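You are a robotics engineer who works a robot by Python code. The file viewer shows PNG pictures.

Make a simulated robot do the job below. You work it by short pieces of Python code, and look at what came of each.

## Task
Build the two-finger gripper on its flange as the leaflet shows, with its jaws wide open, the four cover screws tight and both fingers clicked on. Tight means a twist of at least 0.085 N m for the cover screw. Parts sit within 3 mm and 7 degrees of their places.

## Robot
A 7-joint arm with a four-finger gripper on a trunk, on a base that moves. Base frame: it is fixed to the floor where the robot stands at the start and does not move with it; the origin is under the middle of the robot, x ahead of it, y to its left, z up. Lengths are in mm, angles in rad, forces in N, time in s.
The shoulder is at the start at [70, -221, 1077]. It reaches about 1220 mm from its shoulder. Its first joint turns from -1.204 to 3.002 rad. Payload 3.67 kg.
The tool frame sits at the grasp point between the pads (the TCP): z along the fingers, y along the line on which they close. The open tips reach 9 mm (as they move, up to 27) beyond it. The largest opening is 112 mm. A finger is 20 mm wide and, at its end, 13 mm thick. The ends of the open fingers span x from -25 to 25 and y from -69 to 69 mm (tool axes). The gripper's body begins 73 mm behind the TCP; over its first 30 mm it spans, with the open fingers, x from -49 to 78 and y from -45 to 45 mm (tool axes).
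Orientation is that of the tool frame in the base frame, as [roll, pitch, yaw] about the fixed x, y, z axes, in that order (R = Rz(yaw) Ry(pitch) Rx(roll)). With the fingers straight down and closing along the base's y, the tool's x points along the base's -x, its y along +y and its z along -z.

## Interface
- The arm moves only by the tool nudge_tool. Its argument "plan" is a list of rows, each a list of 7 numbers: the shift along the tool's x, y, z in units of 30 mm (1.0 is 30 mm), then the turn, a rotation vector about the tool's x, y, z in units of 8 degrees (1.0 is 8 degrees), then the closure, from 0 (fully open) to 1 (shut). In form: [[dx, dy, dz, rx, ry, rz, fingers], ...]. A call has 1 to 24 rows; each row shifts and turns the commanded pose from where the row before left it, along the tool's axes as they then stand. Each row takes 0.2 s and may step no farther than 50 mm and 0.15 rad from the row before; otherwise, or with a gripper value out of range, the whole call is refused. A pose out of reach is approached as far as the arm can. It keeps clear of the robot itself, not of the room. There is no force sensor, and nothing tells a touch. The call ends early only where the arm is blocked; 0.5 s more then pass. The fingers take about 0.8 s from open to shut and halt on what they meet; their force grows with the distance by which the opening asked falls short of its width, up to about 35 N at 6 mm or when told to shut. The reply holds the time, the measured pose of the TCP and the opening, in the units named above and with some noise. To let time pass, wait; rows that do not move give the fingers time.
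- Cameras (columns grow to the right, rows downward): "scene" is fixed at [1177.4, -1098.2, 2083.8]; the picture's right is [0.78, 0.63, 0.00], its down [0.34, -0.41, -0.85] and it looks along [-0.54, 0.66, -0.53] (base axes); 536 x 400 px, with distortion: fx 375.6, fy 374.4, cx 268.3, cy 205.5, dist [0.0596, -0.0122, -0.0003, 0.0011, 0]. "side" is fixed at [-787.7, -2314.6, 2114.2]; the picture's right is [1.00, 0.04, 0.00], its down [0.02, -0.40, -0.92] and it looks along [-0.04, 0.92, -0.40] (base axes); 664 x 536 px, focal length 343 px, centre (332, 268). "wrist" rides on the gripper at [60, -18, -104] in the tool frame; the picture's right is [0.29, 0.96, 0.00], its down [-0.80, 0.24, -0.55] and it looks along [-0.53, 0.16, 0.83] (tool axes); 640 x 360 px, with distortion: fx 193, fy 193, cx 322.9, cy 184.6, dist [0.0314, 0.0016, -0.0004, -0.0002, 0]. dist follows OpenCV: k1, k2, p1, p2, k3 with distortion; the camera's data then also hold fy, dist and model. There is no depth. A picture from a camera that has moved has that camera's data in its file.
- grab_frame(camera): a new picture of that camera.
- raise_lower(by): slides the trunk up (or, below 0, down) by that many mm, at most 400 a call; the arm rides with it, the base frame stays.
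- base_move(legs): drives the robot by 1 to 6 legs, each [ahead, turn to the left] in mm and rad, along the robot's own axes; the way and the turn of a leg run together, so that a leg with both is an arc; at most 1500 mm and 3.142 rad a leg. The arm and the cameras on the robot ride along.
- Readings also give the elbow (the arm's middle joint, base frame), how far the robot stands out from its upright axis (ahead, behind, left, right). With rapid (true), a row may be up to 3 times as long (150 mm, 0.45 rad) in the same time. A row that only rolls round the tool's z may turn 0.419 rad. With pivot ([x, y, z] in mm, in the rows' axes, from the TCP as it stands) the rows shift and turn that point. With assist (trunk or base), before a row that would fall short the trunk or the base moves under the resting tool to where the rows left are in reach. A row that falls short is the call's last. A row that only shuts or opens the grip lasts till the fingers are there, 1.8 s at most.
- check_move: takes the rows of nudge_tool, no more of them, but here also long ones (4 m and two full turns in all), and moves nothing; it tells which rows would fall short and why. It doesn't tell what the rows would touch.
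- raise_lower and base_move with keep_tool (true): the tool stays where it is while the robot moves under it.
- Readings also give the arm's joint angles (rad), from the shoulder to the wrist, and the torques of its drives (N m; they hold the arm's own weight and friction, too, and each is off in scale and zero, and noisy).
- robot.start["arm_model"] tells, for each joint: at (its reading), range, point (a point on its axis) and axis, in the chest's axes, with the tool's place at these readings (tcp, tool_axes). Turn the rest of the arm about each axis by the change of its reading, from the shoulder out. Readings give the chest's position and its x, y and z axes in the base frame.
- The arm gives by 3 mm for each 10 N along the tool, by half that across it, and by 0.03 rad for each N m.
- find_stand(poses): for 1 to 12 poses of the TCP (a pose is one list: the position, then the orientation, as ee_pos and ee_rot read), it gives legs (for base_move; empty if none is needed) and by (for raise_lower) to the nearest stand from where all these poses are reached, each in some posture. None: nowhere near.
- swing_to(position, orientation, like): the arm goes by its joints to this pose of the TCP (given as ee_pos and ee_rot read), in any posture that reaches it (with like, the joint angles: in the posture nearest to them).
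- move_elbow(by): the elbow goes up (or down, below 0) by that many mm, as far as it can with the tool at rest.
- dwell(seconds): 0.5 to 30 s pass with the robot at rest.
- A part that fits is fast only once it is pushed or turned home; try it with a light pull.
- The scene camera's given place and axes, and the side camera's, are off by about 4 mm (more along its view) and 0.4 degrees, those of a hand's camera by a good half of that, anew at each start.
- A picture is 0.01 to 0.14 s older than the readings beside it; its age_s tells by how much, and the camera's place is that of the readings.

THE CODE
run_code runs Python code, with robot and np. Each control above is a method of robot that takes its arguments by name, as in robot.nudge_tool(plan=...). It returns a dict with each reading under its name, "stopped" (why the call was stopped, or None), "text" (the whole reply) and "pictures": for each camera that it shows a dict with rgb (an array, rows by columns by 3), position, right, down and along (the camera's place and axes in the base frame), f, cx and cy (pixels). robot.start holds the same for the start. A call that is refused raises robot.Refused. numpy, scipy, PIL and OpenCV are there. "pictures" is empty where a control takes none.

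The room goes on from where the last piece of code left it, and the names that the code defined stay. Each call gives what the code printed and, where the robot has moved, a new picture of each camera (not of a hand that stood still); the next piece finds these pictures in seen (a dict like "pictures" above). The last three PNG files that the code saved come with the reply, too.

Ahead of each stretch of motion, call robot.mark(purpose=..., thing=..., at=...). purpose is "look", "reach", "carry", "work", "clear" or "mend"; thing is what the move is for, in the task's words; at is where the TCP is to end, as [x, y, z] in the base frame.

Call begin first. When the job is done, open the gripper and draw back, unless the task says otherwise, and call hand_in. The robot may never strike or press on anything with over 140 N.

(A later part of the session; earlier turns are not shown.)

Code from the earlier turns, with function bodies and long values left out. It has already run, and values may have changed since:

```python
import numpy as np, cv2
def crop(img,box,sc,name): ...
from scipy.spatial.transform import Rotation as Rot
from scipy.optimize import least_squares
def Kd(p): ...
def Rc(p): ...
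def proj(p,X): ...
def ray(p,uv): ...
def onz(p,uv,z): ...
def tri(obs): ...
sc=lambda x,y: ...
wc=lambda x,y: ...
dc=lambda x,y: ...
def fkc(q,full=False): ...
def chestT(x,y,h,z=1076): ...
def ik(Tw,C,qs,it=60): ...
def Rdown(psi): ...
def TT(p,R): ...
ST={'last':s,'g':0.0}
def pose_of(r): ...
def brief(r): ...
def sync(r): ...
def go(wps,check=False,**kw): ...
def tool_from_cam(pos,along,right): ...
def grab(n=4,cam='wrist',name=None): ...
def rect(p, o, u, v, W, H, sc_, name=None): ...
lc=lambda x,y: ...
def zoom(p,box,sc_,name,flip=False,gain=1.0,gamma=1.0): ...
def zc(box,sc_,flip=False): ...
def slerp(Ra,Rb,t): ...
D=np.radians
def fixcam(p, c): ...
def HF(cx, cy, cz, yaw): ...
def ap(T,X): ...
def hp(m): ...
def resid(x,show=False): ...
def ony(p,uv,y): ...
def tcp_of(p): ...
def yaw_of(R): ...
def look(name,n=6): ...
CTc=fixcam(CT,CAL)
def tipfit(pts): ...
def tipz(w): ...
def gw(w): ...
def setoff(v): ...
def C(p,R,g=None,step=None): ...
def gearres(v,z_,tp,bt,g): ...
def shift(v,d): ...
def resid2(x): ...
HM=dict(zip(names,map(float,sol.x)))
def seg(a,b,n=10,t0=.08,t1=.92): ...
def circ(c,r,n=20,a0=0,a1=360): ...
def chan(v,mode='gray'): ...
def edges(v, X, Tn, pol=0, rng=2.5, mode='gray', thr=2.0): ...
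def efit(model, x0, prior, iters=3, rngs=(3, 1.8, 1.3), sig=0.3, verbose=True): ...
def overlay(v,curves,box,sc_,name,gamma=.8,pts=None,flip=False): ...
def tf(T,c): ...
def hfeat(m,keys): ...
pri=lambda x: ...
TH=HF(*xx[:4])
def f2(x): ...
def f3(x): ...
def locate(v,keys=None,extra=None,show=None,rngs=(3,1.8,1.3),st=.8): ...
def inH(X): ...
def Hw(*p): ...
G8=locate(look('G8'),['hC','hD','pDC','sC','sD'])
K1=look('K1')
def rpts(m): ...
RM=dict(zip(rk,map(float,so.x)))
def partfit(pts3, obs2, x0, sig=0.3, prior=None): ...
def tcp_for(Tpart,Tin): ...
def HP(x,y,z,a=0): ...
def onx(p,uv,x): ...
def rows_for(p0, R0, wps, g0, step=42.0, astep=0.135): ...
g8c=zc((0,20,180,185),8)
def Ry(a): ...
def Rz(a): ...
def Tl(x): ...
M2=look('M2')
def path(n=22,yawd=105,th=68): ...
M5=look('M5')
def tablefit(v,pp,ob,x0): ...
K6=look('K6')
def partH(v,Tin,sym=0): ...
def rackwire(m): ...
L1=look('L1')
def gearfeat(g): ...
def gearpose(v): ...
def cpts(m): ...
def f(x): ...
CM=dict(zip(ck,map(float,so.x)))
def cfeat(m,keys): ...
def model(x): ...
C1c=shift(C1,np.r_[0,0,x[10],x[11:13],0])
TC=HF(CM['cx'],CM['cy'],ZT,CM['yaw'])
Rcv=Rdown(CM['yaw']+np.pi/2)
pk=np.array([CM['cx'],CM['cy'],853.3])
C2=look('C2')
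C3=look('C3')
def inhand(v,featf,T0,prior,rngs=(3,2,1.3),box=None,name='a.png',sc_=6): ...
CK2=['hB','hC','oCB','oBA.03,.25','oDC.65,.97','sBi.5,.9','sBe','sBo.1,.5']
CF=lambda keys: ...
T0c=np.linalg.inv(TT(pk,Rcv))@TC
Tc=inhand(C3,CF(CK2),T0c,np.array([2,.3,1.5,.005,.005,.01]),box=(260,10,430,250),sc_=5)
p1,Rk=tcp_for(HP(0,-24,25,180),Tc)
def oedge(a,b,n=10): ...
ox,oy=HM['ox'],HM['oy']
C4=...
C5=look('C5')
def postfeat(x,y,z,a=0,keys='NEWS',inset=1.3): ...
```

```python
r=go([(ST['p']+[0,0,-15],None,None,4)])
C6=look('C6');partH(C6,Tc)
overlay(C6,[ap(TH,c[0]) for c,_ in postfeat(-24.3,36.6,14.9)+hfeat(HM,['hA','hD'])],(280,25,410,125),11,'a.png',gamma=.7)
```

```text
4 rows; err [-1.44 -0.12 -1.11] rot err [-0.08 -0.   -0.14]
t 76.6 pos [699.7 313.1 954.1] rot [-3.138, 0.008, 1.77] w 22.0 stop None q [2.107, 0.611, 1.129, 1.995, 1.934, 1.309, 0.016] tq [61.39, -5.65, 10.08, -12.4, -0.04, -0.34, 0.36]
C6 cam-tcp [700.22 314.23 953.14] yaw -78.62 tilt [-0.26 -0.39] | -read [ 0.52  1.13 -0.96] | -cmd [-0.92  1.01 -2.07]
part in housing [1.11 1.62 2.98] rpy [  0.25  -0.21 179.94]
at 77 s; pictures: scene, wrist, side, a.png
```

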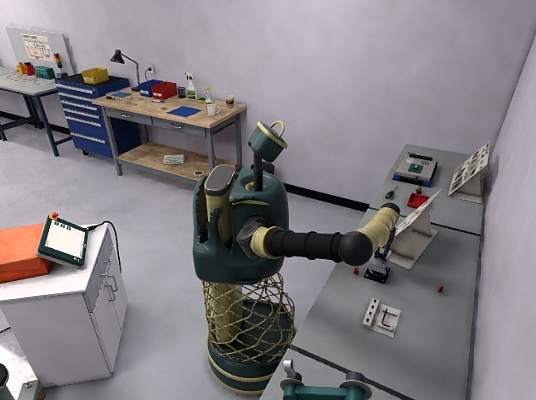

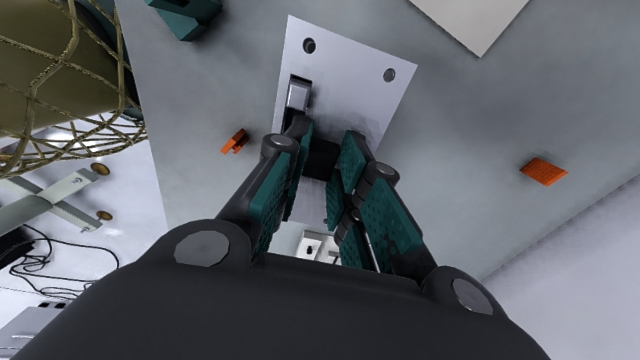

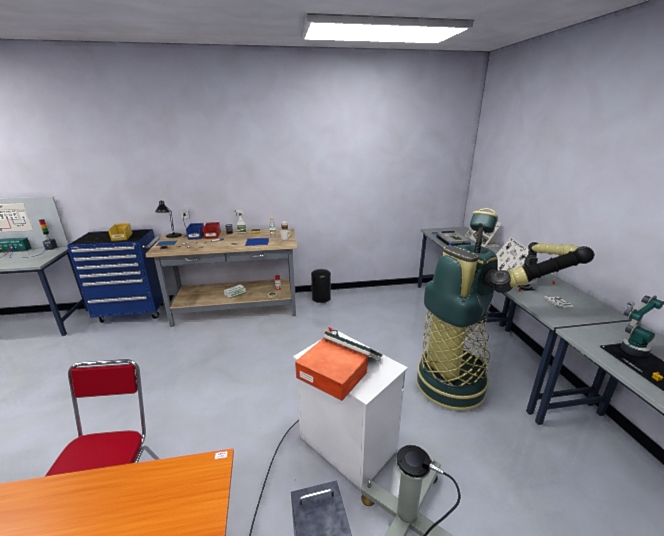

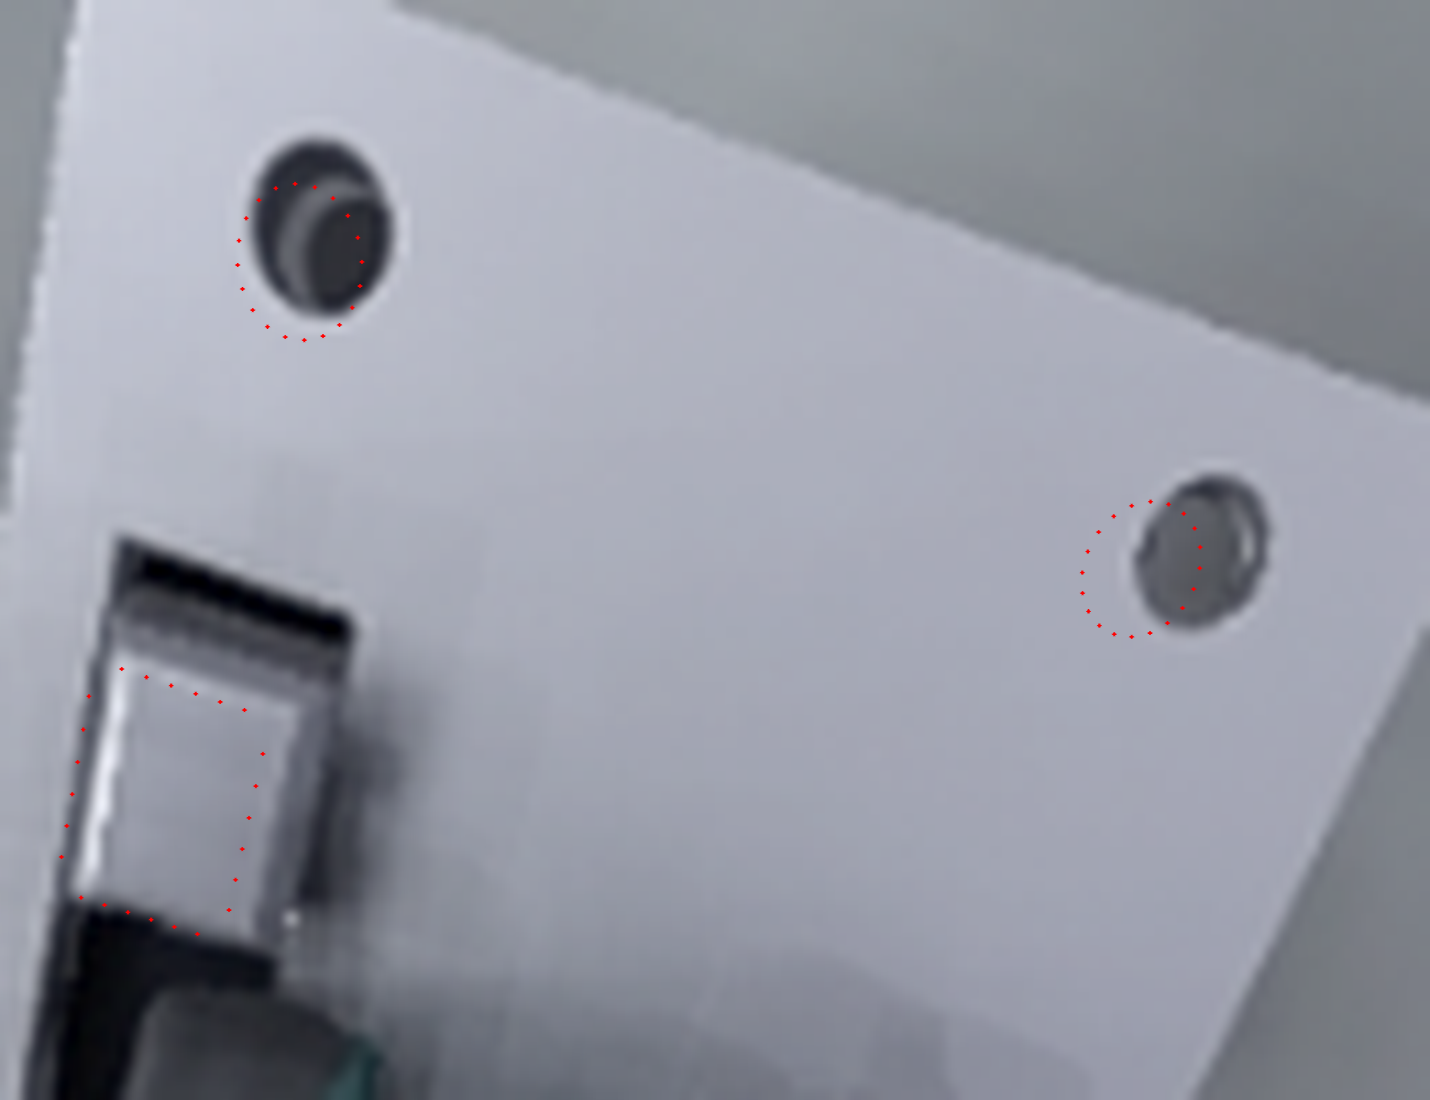

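```python
zz=zc((280,25,410,125),11)
rimD=[zz(*p) for p in[(279,262),(288,215),(313,186),(345,176),(370,182)]];rimA=[zz(*p) for p in[(1241,545),(1222,508),(1192,501)]]
def f(x):
    v=shift(C6,np.r_[TH[:3,:2]@x[:2]+[0,0,x[2]]]);o=[]
    for pts,sx in((rimD,-1),(rimA,1)):
        X=ap(np.linalg.inv(TH),onz(v,pts,HM['cz']));o+=list(np.hypot(X[:,0]-sx*HM['hx'],X[:,1]-HM['hy'])-3.3)
    return np.r_[np.array(o)/.15,x[2]/1]
so=least_squares(f,[-1.5,-.5,0]);print(so.x,so.fun*.15)
C6c=shift(C6,np.r_[TH[:3,:2]@so.x[:2]+[0,0,so.x[2]]]);C6c['tcp']=C6['tcp']+TH[:3,:2]@so.x[:2]+[0,0,so.x[2]];partH(C6c,Tc)
print(ap(np.linalg.inv(TH),onz(C6c,[zz(118,652),zz(300,708),zz(255,938),zz(80,890)],HM['cz']+14.9)))
```

```text
[-2.11 -0.73  0.17] [-0.01 -0.01  0.02  0.12  0.21 -0.06 -0.09 -0.22  0.03]
part in housing [-1.    0.89  3.15] rpy [  0.25  -0.21 179.94]
[[-29.89  42.15  14.9 ]
 [-20.55  42.37  14.9 ]
 [-20.21  30.88  14.9 ]
 [-29.69  30.53  14.9 ]]
at 77 s; pictures: none, as the robot has not moved
```

```python
def dH(x,y,z):return TH[:3,:3]@np.array([x,y,z],float)
p=ST['p']+dH(.75,-.8,-1.5)
r=go([(p,None,None),(p+[0,0,-1.5],None,None)])
C7=look('C7');partH(C7,Tc)
zoom(C7,(280,25,410,125),11,'a.png',gamma=.6)
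```

```text
2 rows; err [-2.83 -0.49 -1.51] rot err [ 0.14  0.04 -0.14]
t 77.2 pos [699.2 312.1 950.7] rot [-3.138, 0.004, 1.77] w 22.0 stop None q [2.103, 0.614, 1.127, 1.997, 1.929, 1.306, 0.014] tq [59.97, -6.79, 9.76, -10.96, 0.11, -0.25, 0.18]
C7 cam-tcp [699.42 312.5  950.7 ] yaw -78.66 tilt [-0.35 -0.28] | -read [ 0.22  0.4  -0.  ] | -cmd [-2.61 -0.09 -1.52]
part in housing [-0.05  0.16  0.53] rpy [  0.13  -0.28 179.9 ]
at 77 s; pictures: scene, wrist, side, a.png
```

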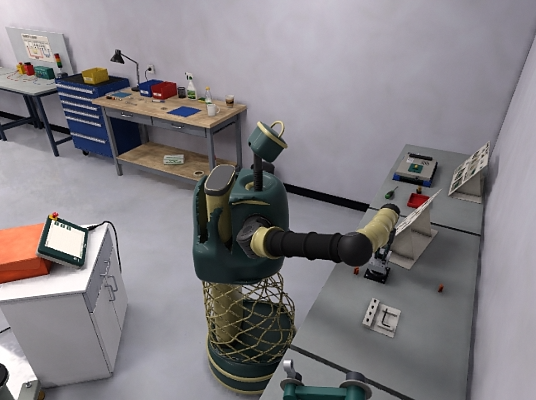

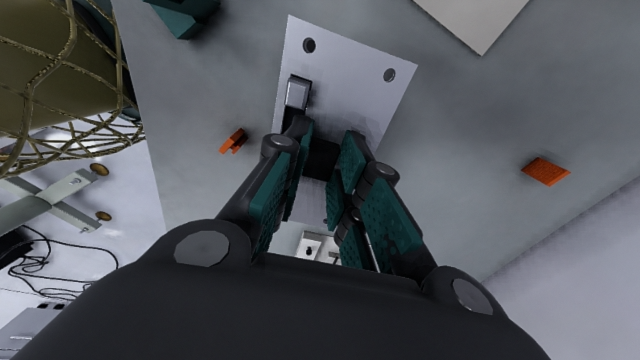

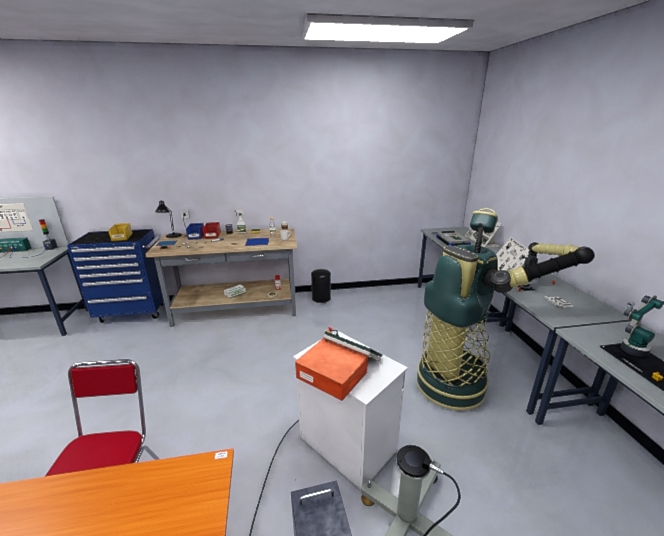

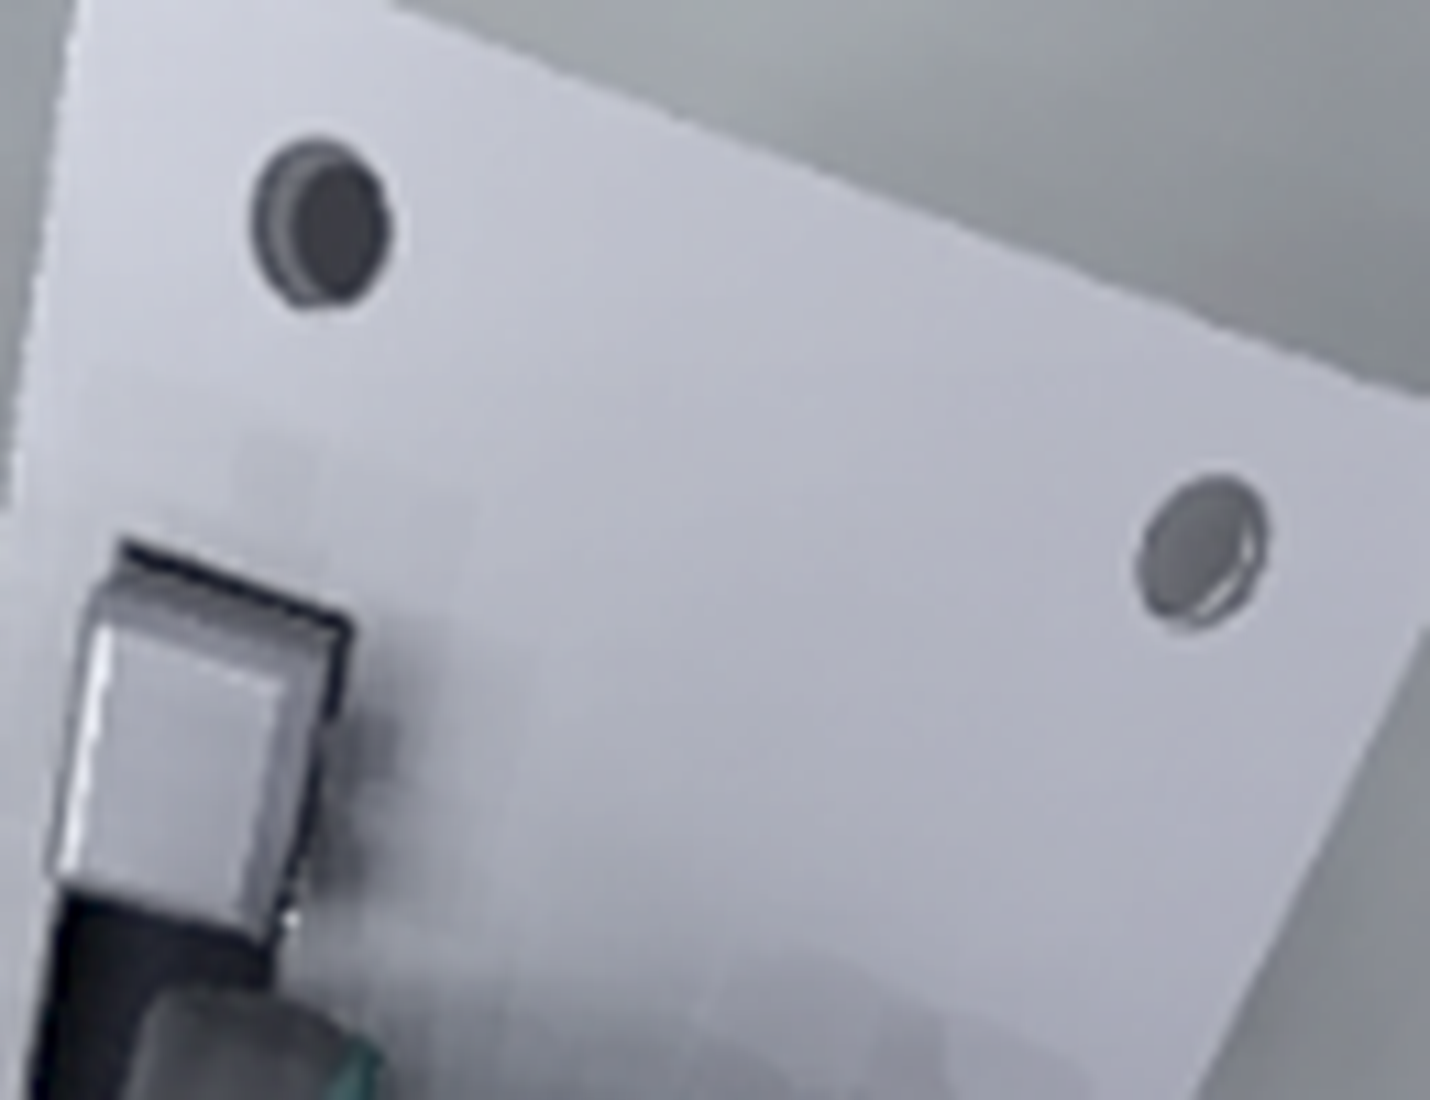

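```python
def coverfit(v,rimD,rimA,z0):
    def f(x):
        T=HP(x[0],x[1],z0,180+x[2])@np.linalg.inv(Tc);c=dict(v)
        c['position']=T[:3,:3]@CTc['position']+T[:3,3];c['right'],c['down'],c['along']=Rc(CTc)@T[:3,:3].T;o=[]
        for pts,sx in((rimD,-1),(rimA,1)):
            X=ap(np.linalg.inv(TH),onz(c,pts,HM['cz']));o+=list(np.hypot(X[:,0]-sx*HM['hx'],X[:,1]-HM['hy'])-3.25)
        f.c=c
        return np.r_[np.array(o)/.15,(x[2]+.1)/.15]
    so=least_squares(f,[0,0,0]);print(so.x,so.fun*.15);f(so.x);return f.c
c=coverfit(C7,[zz(*p) for p in[(268,240),(275,186),(300,156),(320,303),(345,298)]],[zz(*p) for p in[(1241,545),(1228,580),(1200,607)]],.2)
overlay(c,[ap(TH,k[0]) for k,_ in hfeat(HM,['hA','hD'])],(296,32,402,88),14,'a.png',gamma=.6)
```

```text
[-0.05 -0.27 -0.05] [-0.19 -0.3  -0.3  -0.08 -0.23 -0.39 -0.18  0.03  0.05]
at 77 s; pictures: a.png
```

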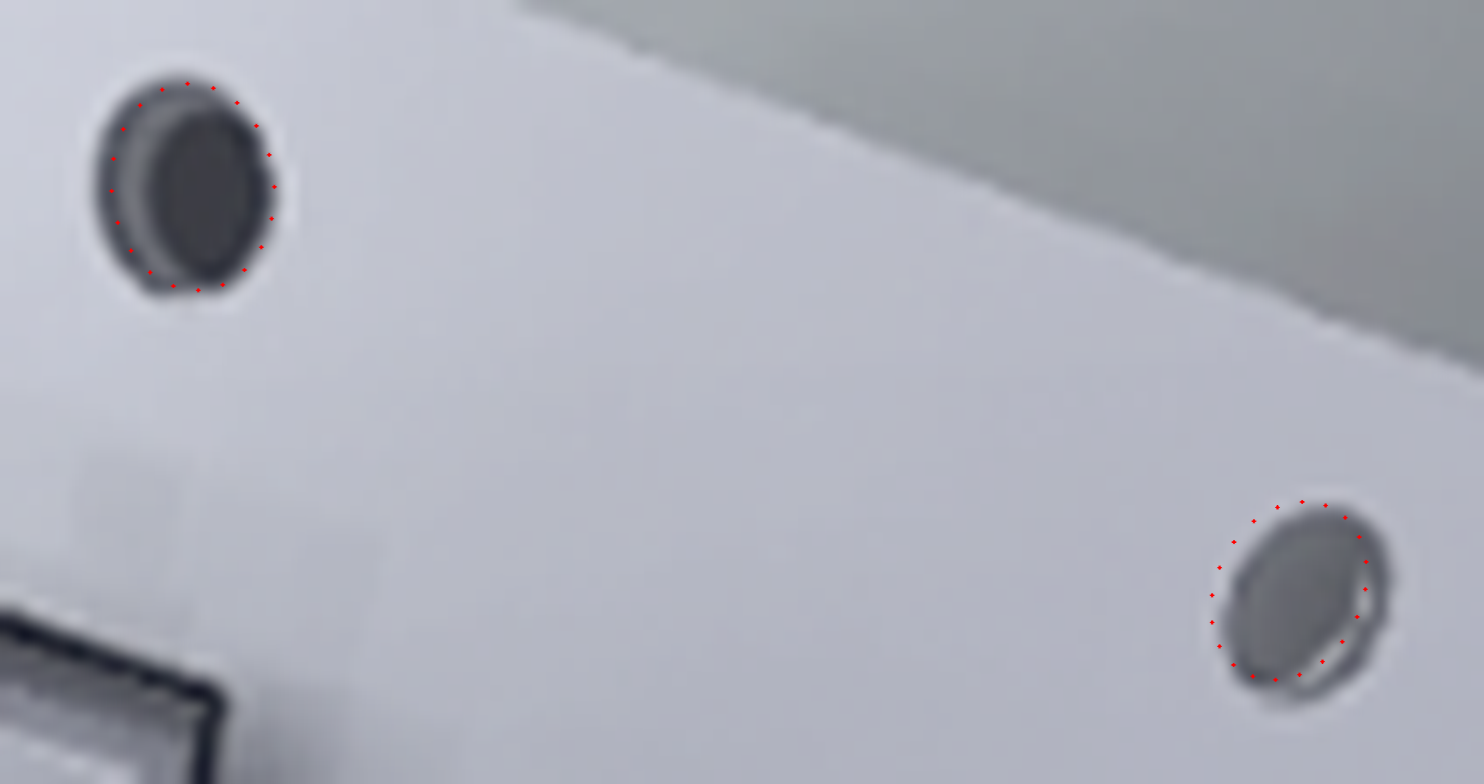

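```python
p=ST['p']+dH(0,.15,-.7)
r=go([(p,None,None)])
robot.mark(purpose='clear',thing='cover',at=list(map(float,Hw(0,-8,85))))
ST['dp']=np.array([2.3,.3,1.3]);ST['dR']=np.eye(3)
r=go([(p,None,gw(32)),(p+[0,0,20],None,None),C(Hw(0,-8,85),Rdown(D(-78.5)))])
C8=look('C8')
zoom(C8,(250,0,410,200),6,'a.png',gamma=.7)
zoom(M2,(110,0,480,100),4,'b.png',gamma=.5)
zoom(L1,(0,170,100,290),10,'c.png',gamma=.6)
```

```text
1 rows; err [-1.2  -0.24 -0.71] rot err [ 0.14  0.04 -0.14]
t 77.5 pos [700.8 312.5 950.8] rot [-3.138, 0.004, 1.77] w 22.0 stop None q [2.101, 0.614, 1.127, 1.993, 1.929, 1.304, 0.012] tq [58.59, -6.3, 8.72, -11.48, -0.34, -0.48, 0.2]
3 rows; err [-2.3  -1.08  0.02] rot err [ 0.3  -0.32 -0.03]
t 78.8 pos [ 701.   303.3 1003.8] rot [3.135, -0.004, 1.771] w 31.7 stop None q [2.157, 0.642, 1.168, 1.991, 1.981, 1.367, -0.009] tq [58.25, -7.65, 9.44, -13.46, -0.08, -0.29, 0.2]
C8 cam-tcp [ 699.67  303.71 1002.33] yaw -78.65 tilt [0.06 0.21] | -read [-1.33  0.41 -1.47] | -cmd [-3.63 -0.68 -1.46]
at 79 s; pictures: scene, wrist, side, a.png, b.png, c.png
```

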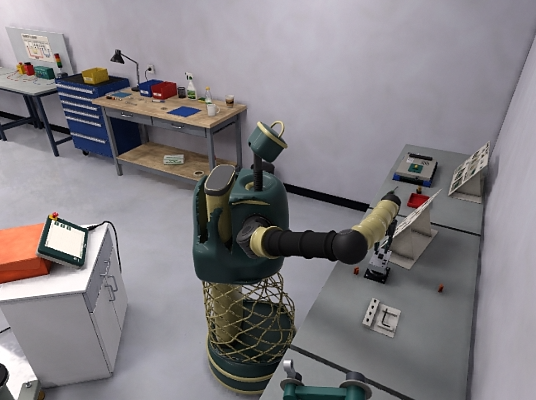

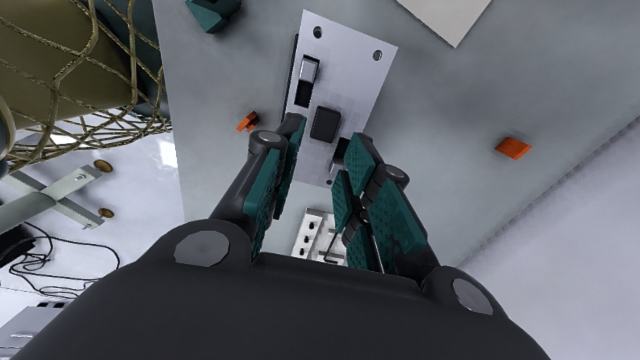

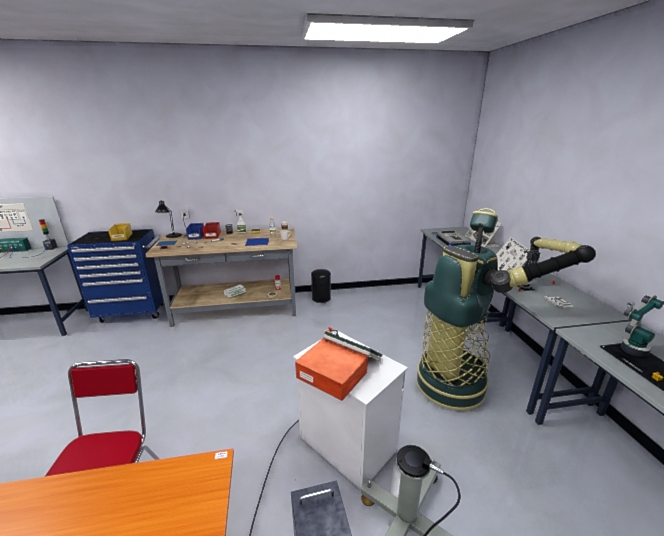

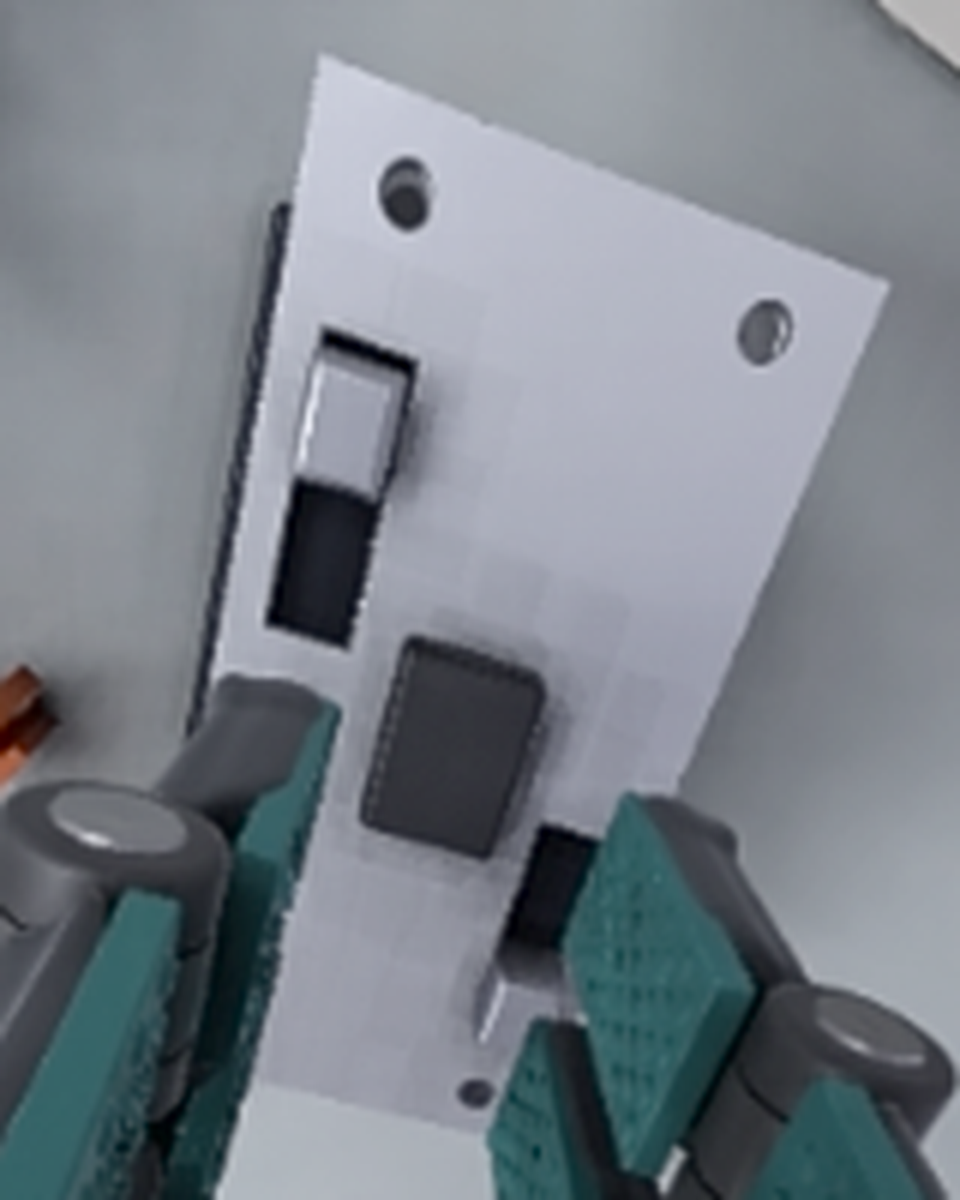

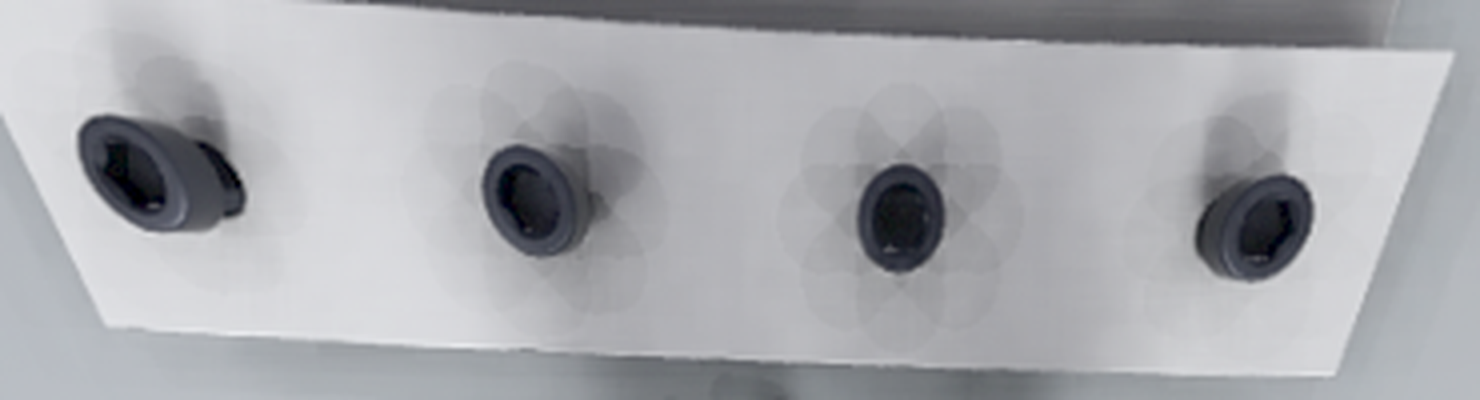

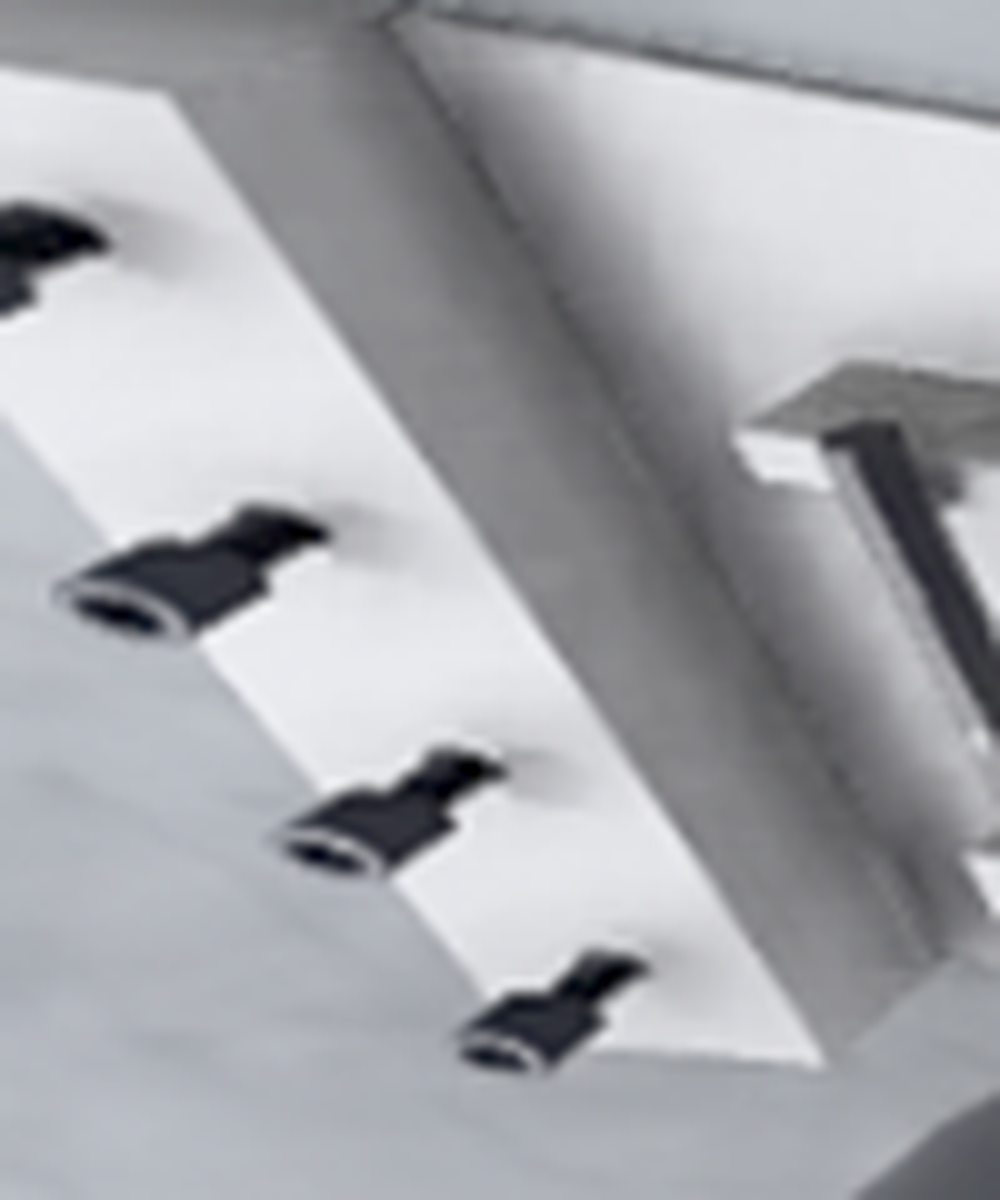

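```python
mb=zc((110,0,480,100),4);lcz=zc((0,170,100,290),10)
tops_M2=[mb(128,170),mb(527,200),mb(901,216),mb(1268,228)]
tops_L1=[None,lcz(122,612),lcz(328,852),lcz(502,1053)]
tops_G8=[g8c(938,610),g8c(548,498),g8c(95,372),None]
SC=[]
for i in range(4):
    o=[(M2,tops_M2[i])]+([(L1,tops_L1[i])] if tops_L1[i] else [])+([(G8,tops_G8[i])] if tops_G8[i] else [])
    X,e=tri(o);SC.append(X);print(X,e)
print('block top',tri([(M2,mb(1455,51)),(L1,lcz(828,1068))]),tri([(M2,mb(105,325)),(G8,g8c(1170,525))]))
def model(x):
    return [(M2,*circ((x[2*i],x[2*i+1],x[8]),x[9],20,*a),1,'gray') for i,a in enumerate([(20,170),(0,180),(0,360),(190,350)])]
zt=np.mean([a[2] for a in SC])
x,sd,M=efit(model,np.r_[np.array([onz(M2,t,zt)[0][:2] for t in tops_M2]).ravel(),zt,5],lambda x:[(x[8]-zt)/.3],rngs=(2.5,2,1.5));print(x)
# heights along screw 2 in the low side view
def hz(v,uv,xy):
    d=ray(v,uv)[0];o=v['position'];t=((np.array(xy)-o[:2])@d[:2])/(d[:2]@d[:2]);return o[2]+t*d[2]
for n,uv in [('top',(122,612)),('head bottom',(218,568)),('block',(283,528))]:print(n,hz(L1,lcz(*uv),SC[1][:2]))
for n,uv in [('top',(548,498)),('head bottom',(612,500)),('block',(650,495))]:print(n,hz(G8,g8c(*uv),SC[1][:2]))
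zoom(M5,(0,0,640,360),1,None);zoom(K6,(395,180,480,280),12,'a.png',gamma=.7);zoom(K1,(255,195,355,260),12,'b.png',gamma=.7)
```

```text
[780.49 114.4  848.31] [array([2.2, 2.9]), array([0.4, 1. ])]
[788.8   75.19 846.16] [array([2.6, 1. ]), array([-2.1,  0.6]), array([2.2, 1.2])]
[796.88  35.49 845.76] [array([1.1, 1.2]), array([-1.,  1.]), array([3.3, 1. ])]
[804.99  -4.75 844.14] [array([-0.8,  0.6]), array([0.2, 0.2])]
block top (array([824.66, -20.98, 833.06]), [array([-1.3,  1. ]), array([0.2, 0.3])]) (array([760.97, 131.19, 835.61]), [array([1. , 1.1]), array([0.2, 0.6])])
per feature mean px [(0.02, 20), (-0.01, 20), (-0.03, 20), (0.0, 20)]
[780.59 116.07 788.67  76.05 796.78  36.01 804.9   -4.08 846.1    4.91]
top 845.126054199847
head bottom 838.8047000771534
block 833.5071506018238
top 847.1607602151096
head bottom 840.5677316173947
block 835.901652295501
at 79 s; pictures: a.png, b.png
```

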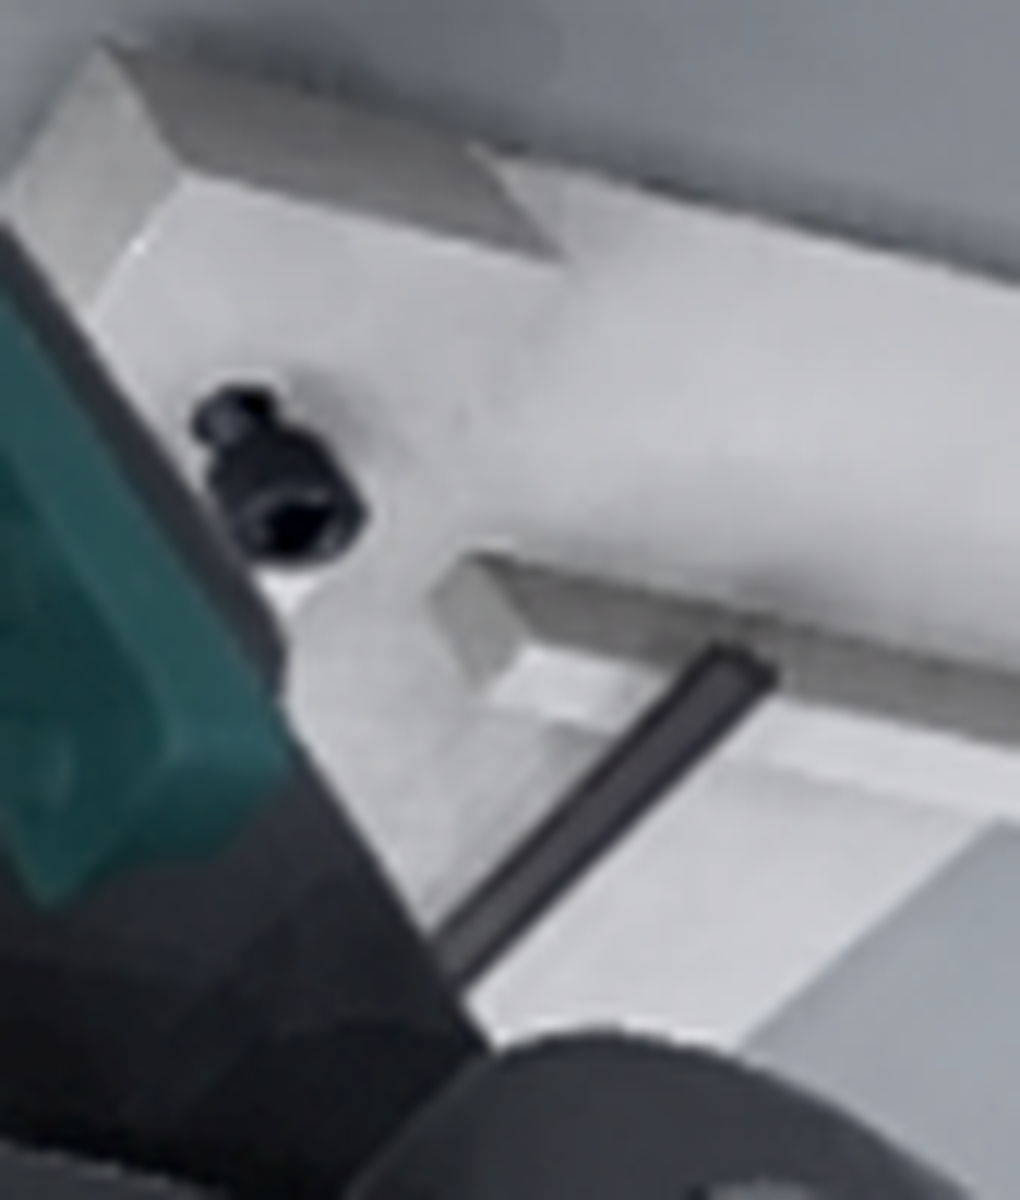

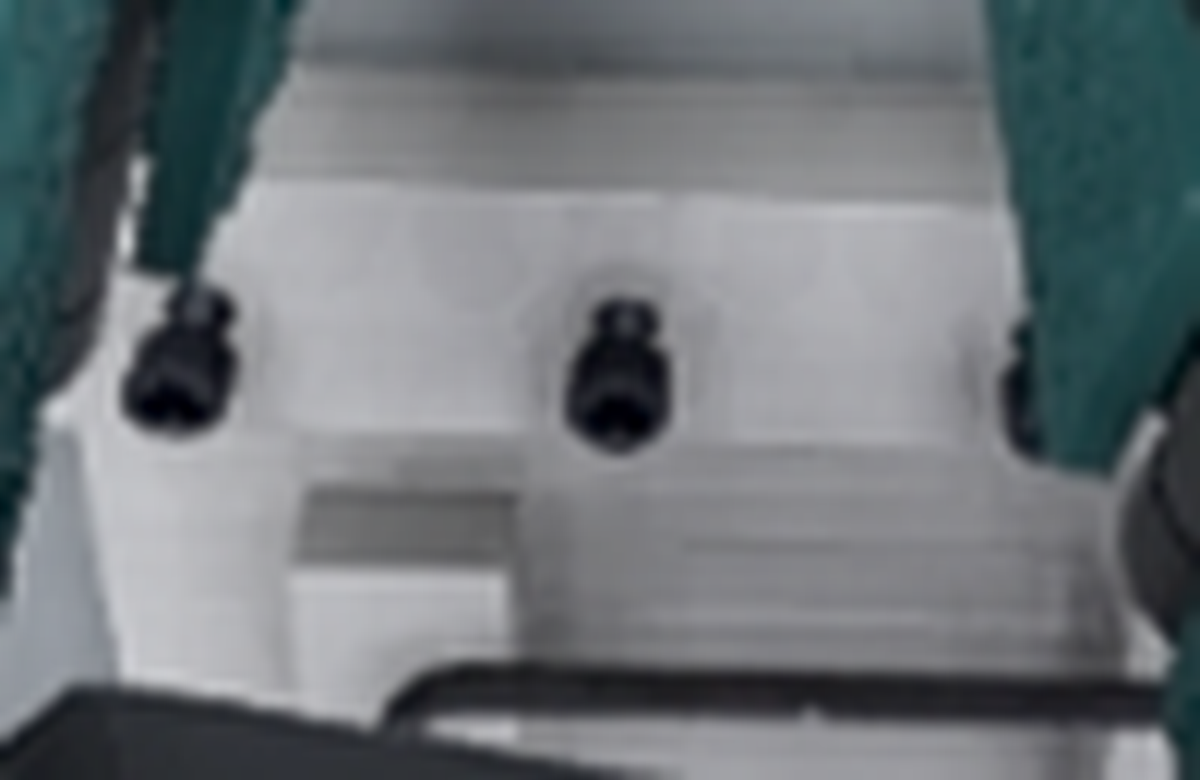

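```python
def covfeat(keys):return [(c,0 if c[0].shape[0]==12 else pol) for c,pol in cfeat(CM,keys)]
C8c=locate(C8,None,extra=covfeat(['hA','hD','hB','oAD','oBA.5,.97','oDC.03,.12','sDi.1,.45','sDn','sDo.5,.9']))
SCR=[np.array([x[2*i],x[2*i+1],847.]) for i in range(4)] if len(x)==10 else None
print(SCR)
Rs=Rdown(D(11.5));setoff(C8c)
ph=SCR[0]-Rs@[12,0,0]+[0,0,42]
robot.mark(purpose='reach',thing='cover screw',at=list(map(float,ph-[0,0,22])))
r=go([C((755,200,985),slerp(ST['R'],Rs,.55),gw(22)),C(ph+[-3,10,18],Rs),C(ph,Rs)])
S1=look('S1')
zoom(S1,(270,90,390,180),10,'a.png',gamma=.5)
```

```text
per feature mean px [(-0.17, 20), (0.04, 19), (0.14, 20), (0.01, 12), (-0.02, 11), (-0.0, 12), (0.22, 8), (0.09, 8), (0.26, 8)]
corr [ 0.56 -1.28 -0.58] [-0.11  0.01  0.12] tcp [ 700.33  302.3  1001.84] yaw -78.52 tilt [0.05 0.11] tcp-cmd [-2.96 -2.09 -1.94]
[array([780.59, 116.07, 847.  ]), array([788.67,  76.05, 847.  ]), array([796.78,  36.01, 847.  ]), array([804.9 ,  -4.08, 847.  ])]
14 rows; err [-2.41 -0.94 -1.34] rot err [ 0.31 -0.01  0.08]
t 82.0 pos [792.9 119.6 889.6] rot [3.138, 0.0, -2.939] w 21.6 stop None q [1.977, 1.063, 1.155, 2.11, 1.709, 1.422, -1.796] tq [50.96, -11.26, 10.57, -5.65, -0.13, -0.24, 0.14]
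S1 cam-tcp [792.34 119.37 889.96] yaw 11.49 tilt [-0.09  0.1 ] | -read [-0.56 -0.23  0.36] | -cmd [-2.97 -1.18 -0.99]
at 82 s; pictures: scene, wrist, side, a.png
```

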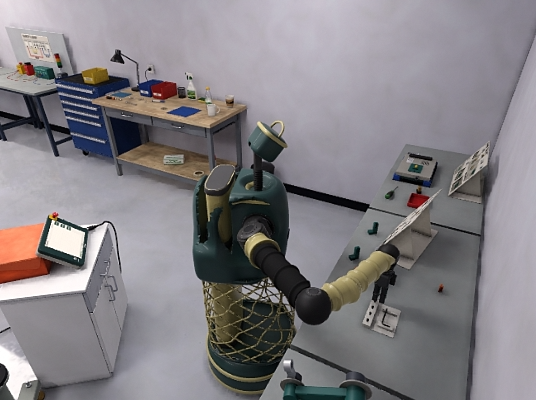

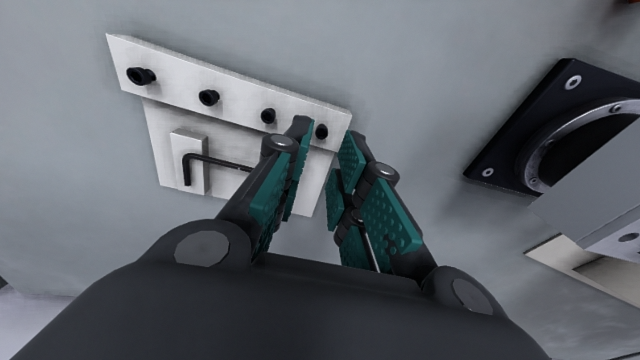

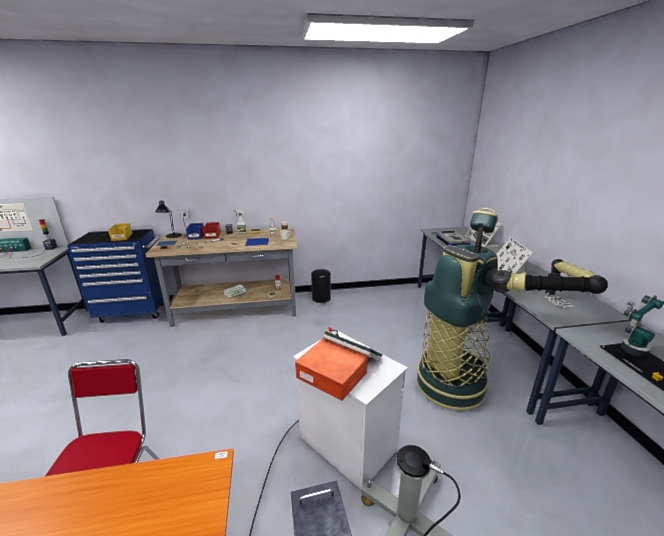

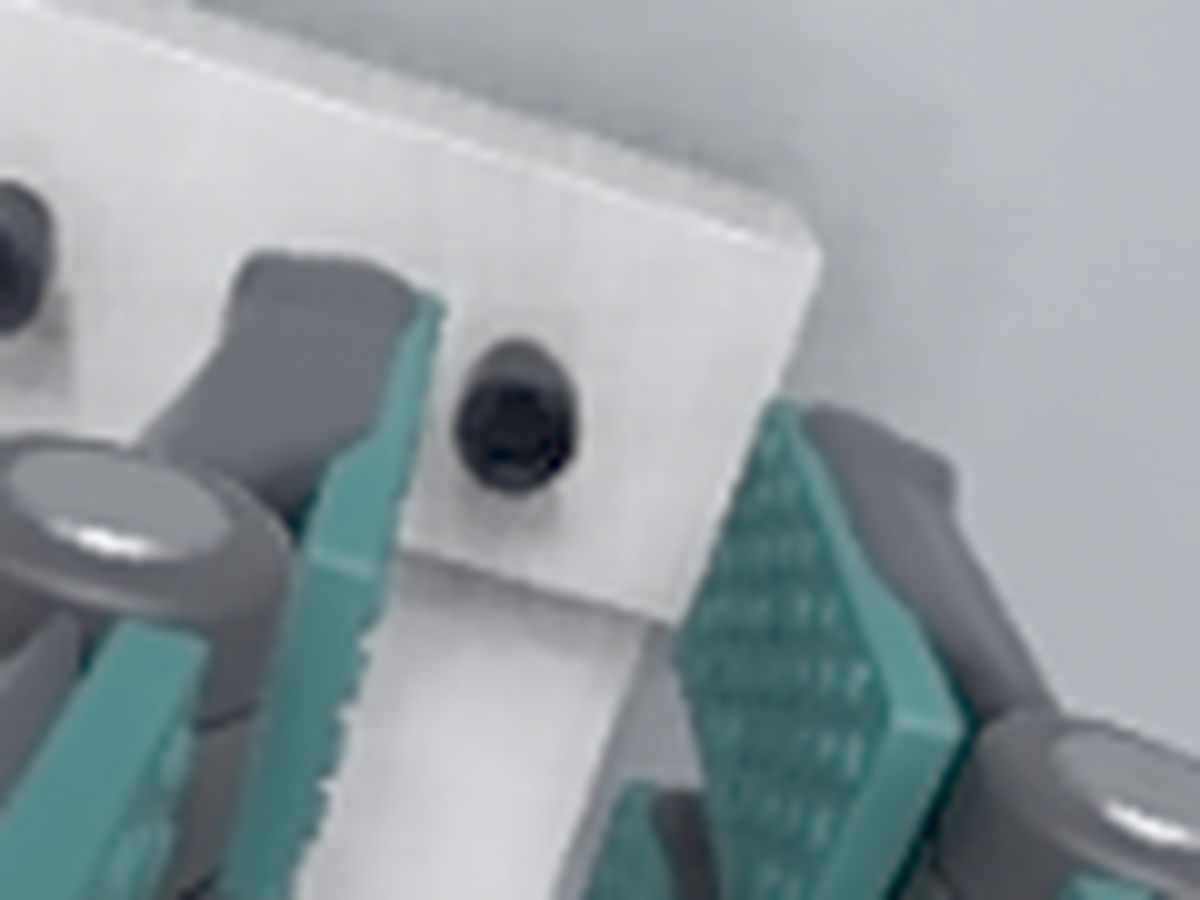

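```python
def headsil(v,c,r,h,top=True,bot=True,half=75,hb=70):
    d=np.array(c[:2])-v['position'][:2];a=np.degrees(np.arctan2(d[1],d[0]));out=[]
    if top:out.append((v,*circ((c[0],c[1],c[2]-.3),r,11,a-half,a+half),1,'gray'))
    if bot:
        for sg in(-1,1):out.append((v,*circ((c[0],c[1],c[2]-h),r,4,a+180+sg*hb-18,a+180+sg*hb+18),1,'gray'))
        if bot==2:out.append((v,*circ((c[0],c[1],c[2]-h),r,7,a+180-45,a+180+45),1,'gray'))
    return out
def model(x):
    out=[]
    for vi,v in enumerate((S1,shift(M2,x[11:17]))):
        for i in range(4):out+=headsil(v,(x[2*i],x[2*i+1],x[8]),x[9],x[10],bot=2 if (vi,i) in[(0,0),(0,1),(1,2),(1,1),(1,3)] else 1)
    return out
x0=np.r_[np.array(SCR)[:,:2].ravel(),847,4.95,6,np.zeros(6)]
x,sd,M=efit(model,x0,lambda x:x[11:]/[1.5,1.5,1,.002,.002,.002],rngs=(3,2.5,1.5,1.2),iters=4);print(x,sd)
SCR=[np.array([x[2*i],x[2*i+1],x[8]]) for i in range(4)];SR,SH=x[9],x[10];print(np.diff(SCR,axis=0))
overlay(S1,[a[1] for a in model(x) if a[0] is S1],(115,55,345,150),6,'a.png',gamma=.6)
```

```text
per feature mean px [(-0.01, 11), (0.11, 4), (0.38, 4), (-0.23, 7), (0.03, 11), (0.41, 4), (0.2, 4), (-0.34, 7), (0.04, 11), (0.26, 4), (0.16, 4), (0.02, 11), (0.21, 4), (0.1, 4), (0.01, 11), (0.04, 4), (-0.05, 4), (-0.01, 11), (0.05, 4), (0.2, 3), (-0.24, 5), (-0.06, 11), (-0.44, 4), (-0.44, 4), (-0.03, 7), (-0.02, 11), (0.12, 4), (-0.05, 4), (-0.41, 3)]
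[780.44 114.11 788.35  74.88 796.35  35.62 804.33  -3.69 848.44   4.81   5.95  -0.41  -0.49   0.01  -0.     0.     0.  ] [0.67 0.36 0.79 0.27 0.92 0.88 1.05 1.5  2.23 0.08 0.18 0.92 0.8  0.61 0.   0.   0.  ]
[[  7.91 -39.23   0.  ]
 [  8.   -39.26   0.  ]
 [  7.98 -39.31   0.  ]]
at 82 s; pictures: a.png
```

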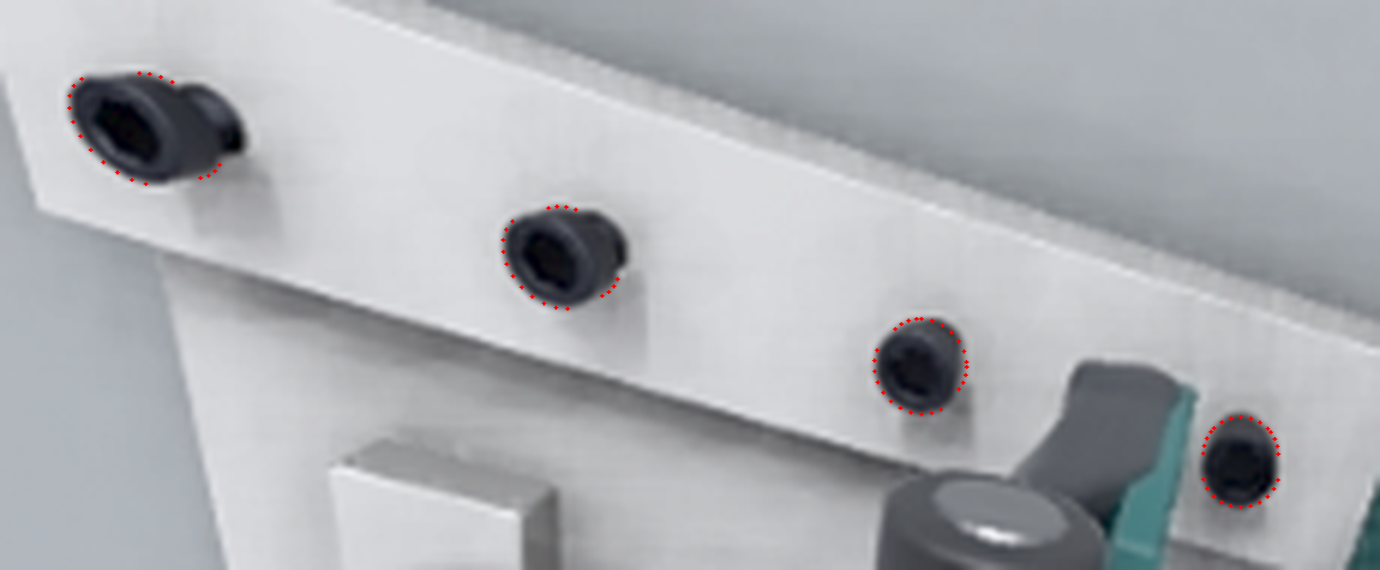

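```python
setoff(S1)
pk=SCR[0]-Rs@[12.5,0,20.3]
r=go([C(pk+[0,0,9],Rs,gw(17)),C(pk,Rs),C(pk,Rs,1.0),C(pk,Rs,1.0)])
S2=look('S2')
robot.mark(purpose='carry',thing='cover screw',at=list(map(float,Hw(-24,-48,40))))
r=go([C(pk+[0,0,24],Rs,None,8)])
S3=look('S3')
zoom(S2,(300,110,360,175),14,'a.png',gamma=.5)
zoom(S3,(300,110,360,175),14,'b.png',gamma=.5)
```

```text
4 rows; err [-0.76 -0.78 -1.23] rot err [ 0.14 -0.08 -0.04]
t 83.4 pos [794.9 117.  868.5] rot [-3.14, 0.002, -2.941] w 10.0 stop None q [1.957, 1.061, 1.134, 2.114, 1.677, 1.396, -1.792] tq [50.41, -10.33, 9.61, -5.19, -0.02, -0.15, 0.2]
S2 cam-tcp [794.03 116.9  867.47] yaw 11.4 tilt [ 0.09 -0.23] | -read [-0.87 -0.1  -1.03] | -cmd [-1.64 -0.88 -2.26]
3 rows; err [-1.56  0.32 -1.83] rot err [ 0.14 -0.08 -0.04]
t 84.4 pos [794.1 118.1 891.9] rot [-3.14, 0.002, -2.941] w 10.0 stop None q [1.99, 1.061, 1.148, 2.11, 1.712, 1.426, -1.798] tq [50.64, -10.52, 10.62, -6.24, -0.13, -0.28, 0.17]
S3 cam-tcp [793.52 117.52 893.02] yaw 11.5 tilt [ 0.18 -0.1 ] | -read [-0.58 -0.58  1.12] | -cmd [-2.14 -0.25 -0.71]
at 84 s; pictures: scene, wrist, side, a.png, b.png
```

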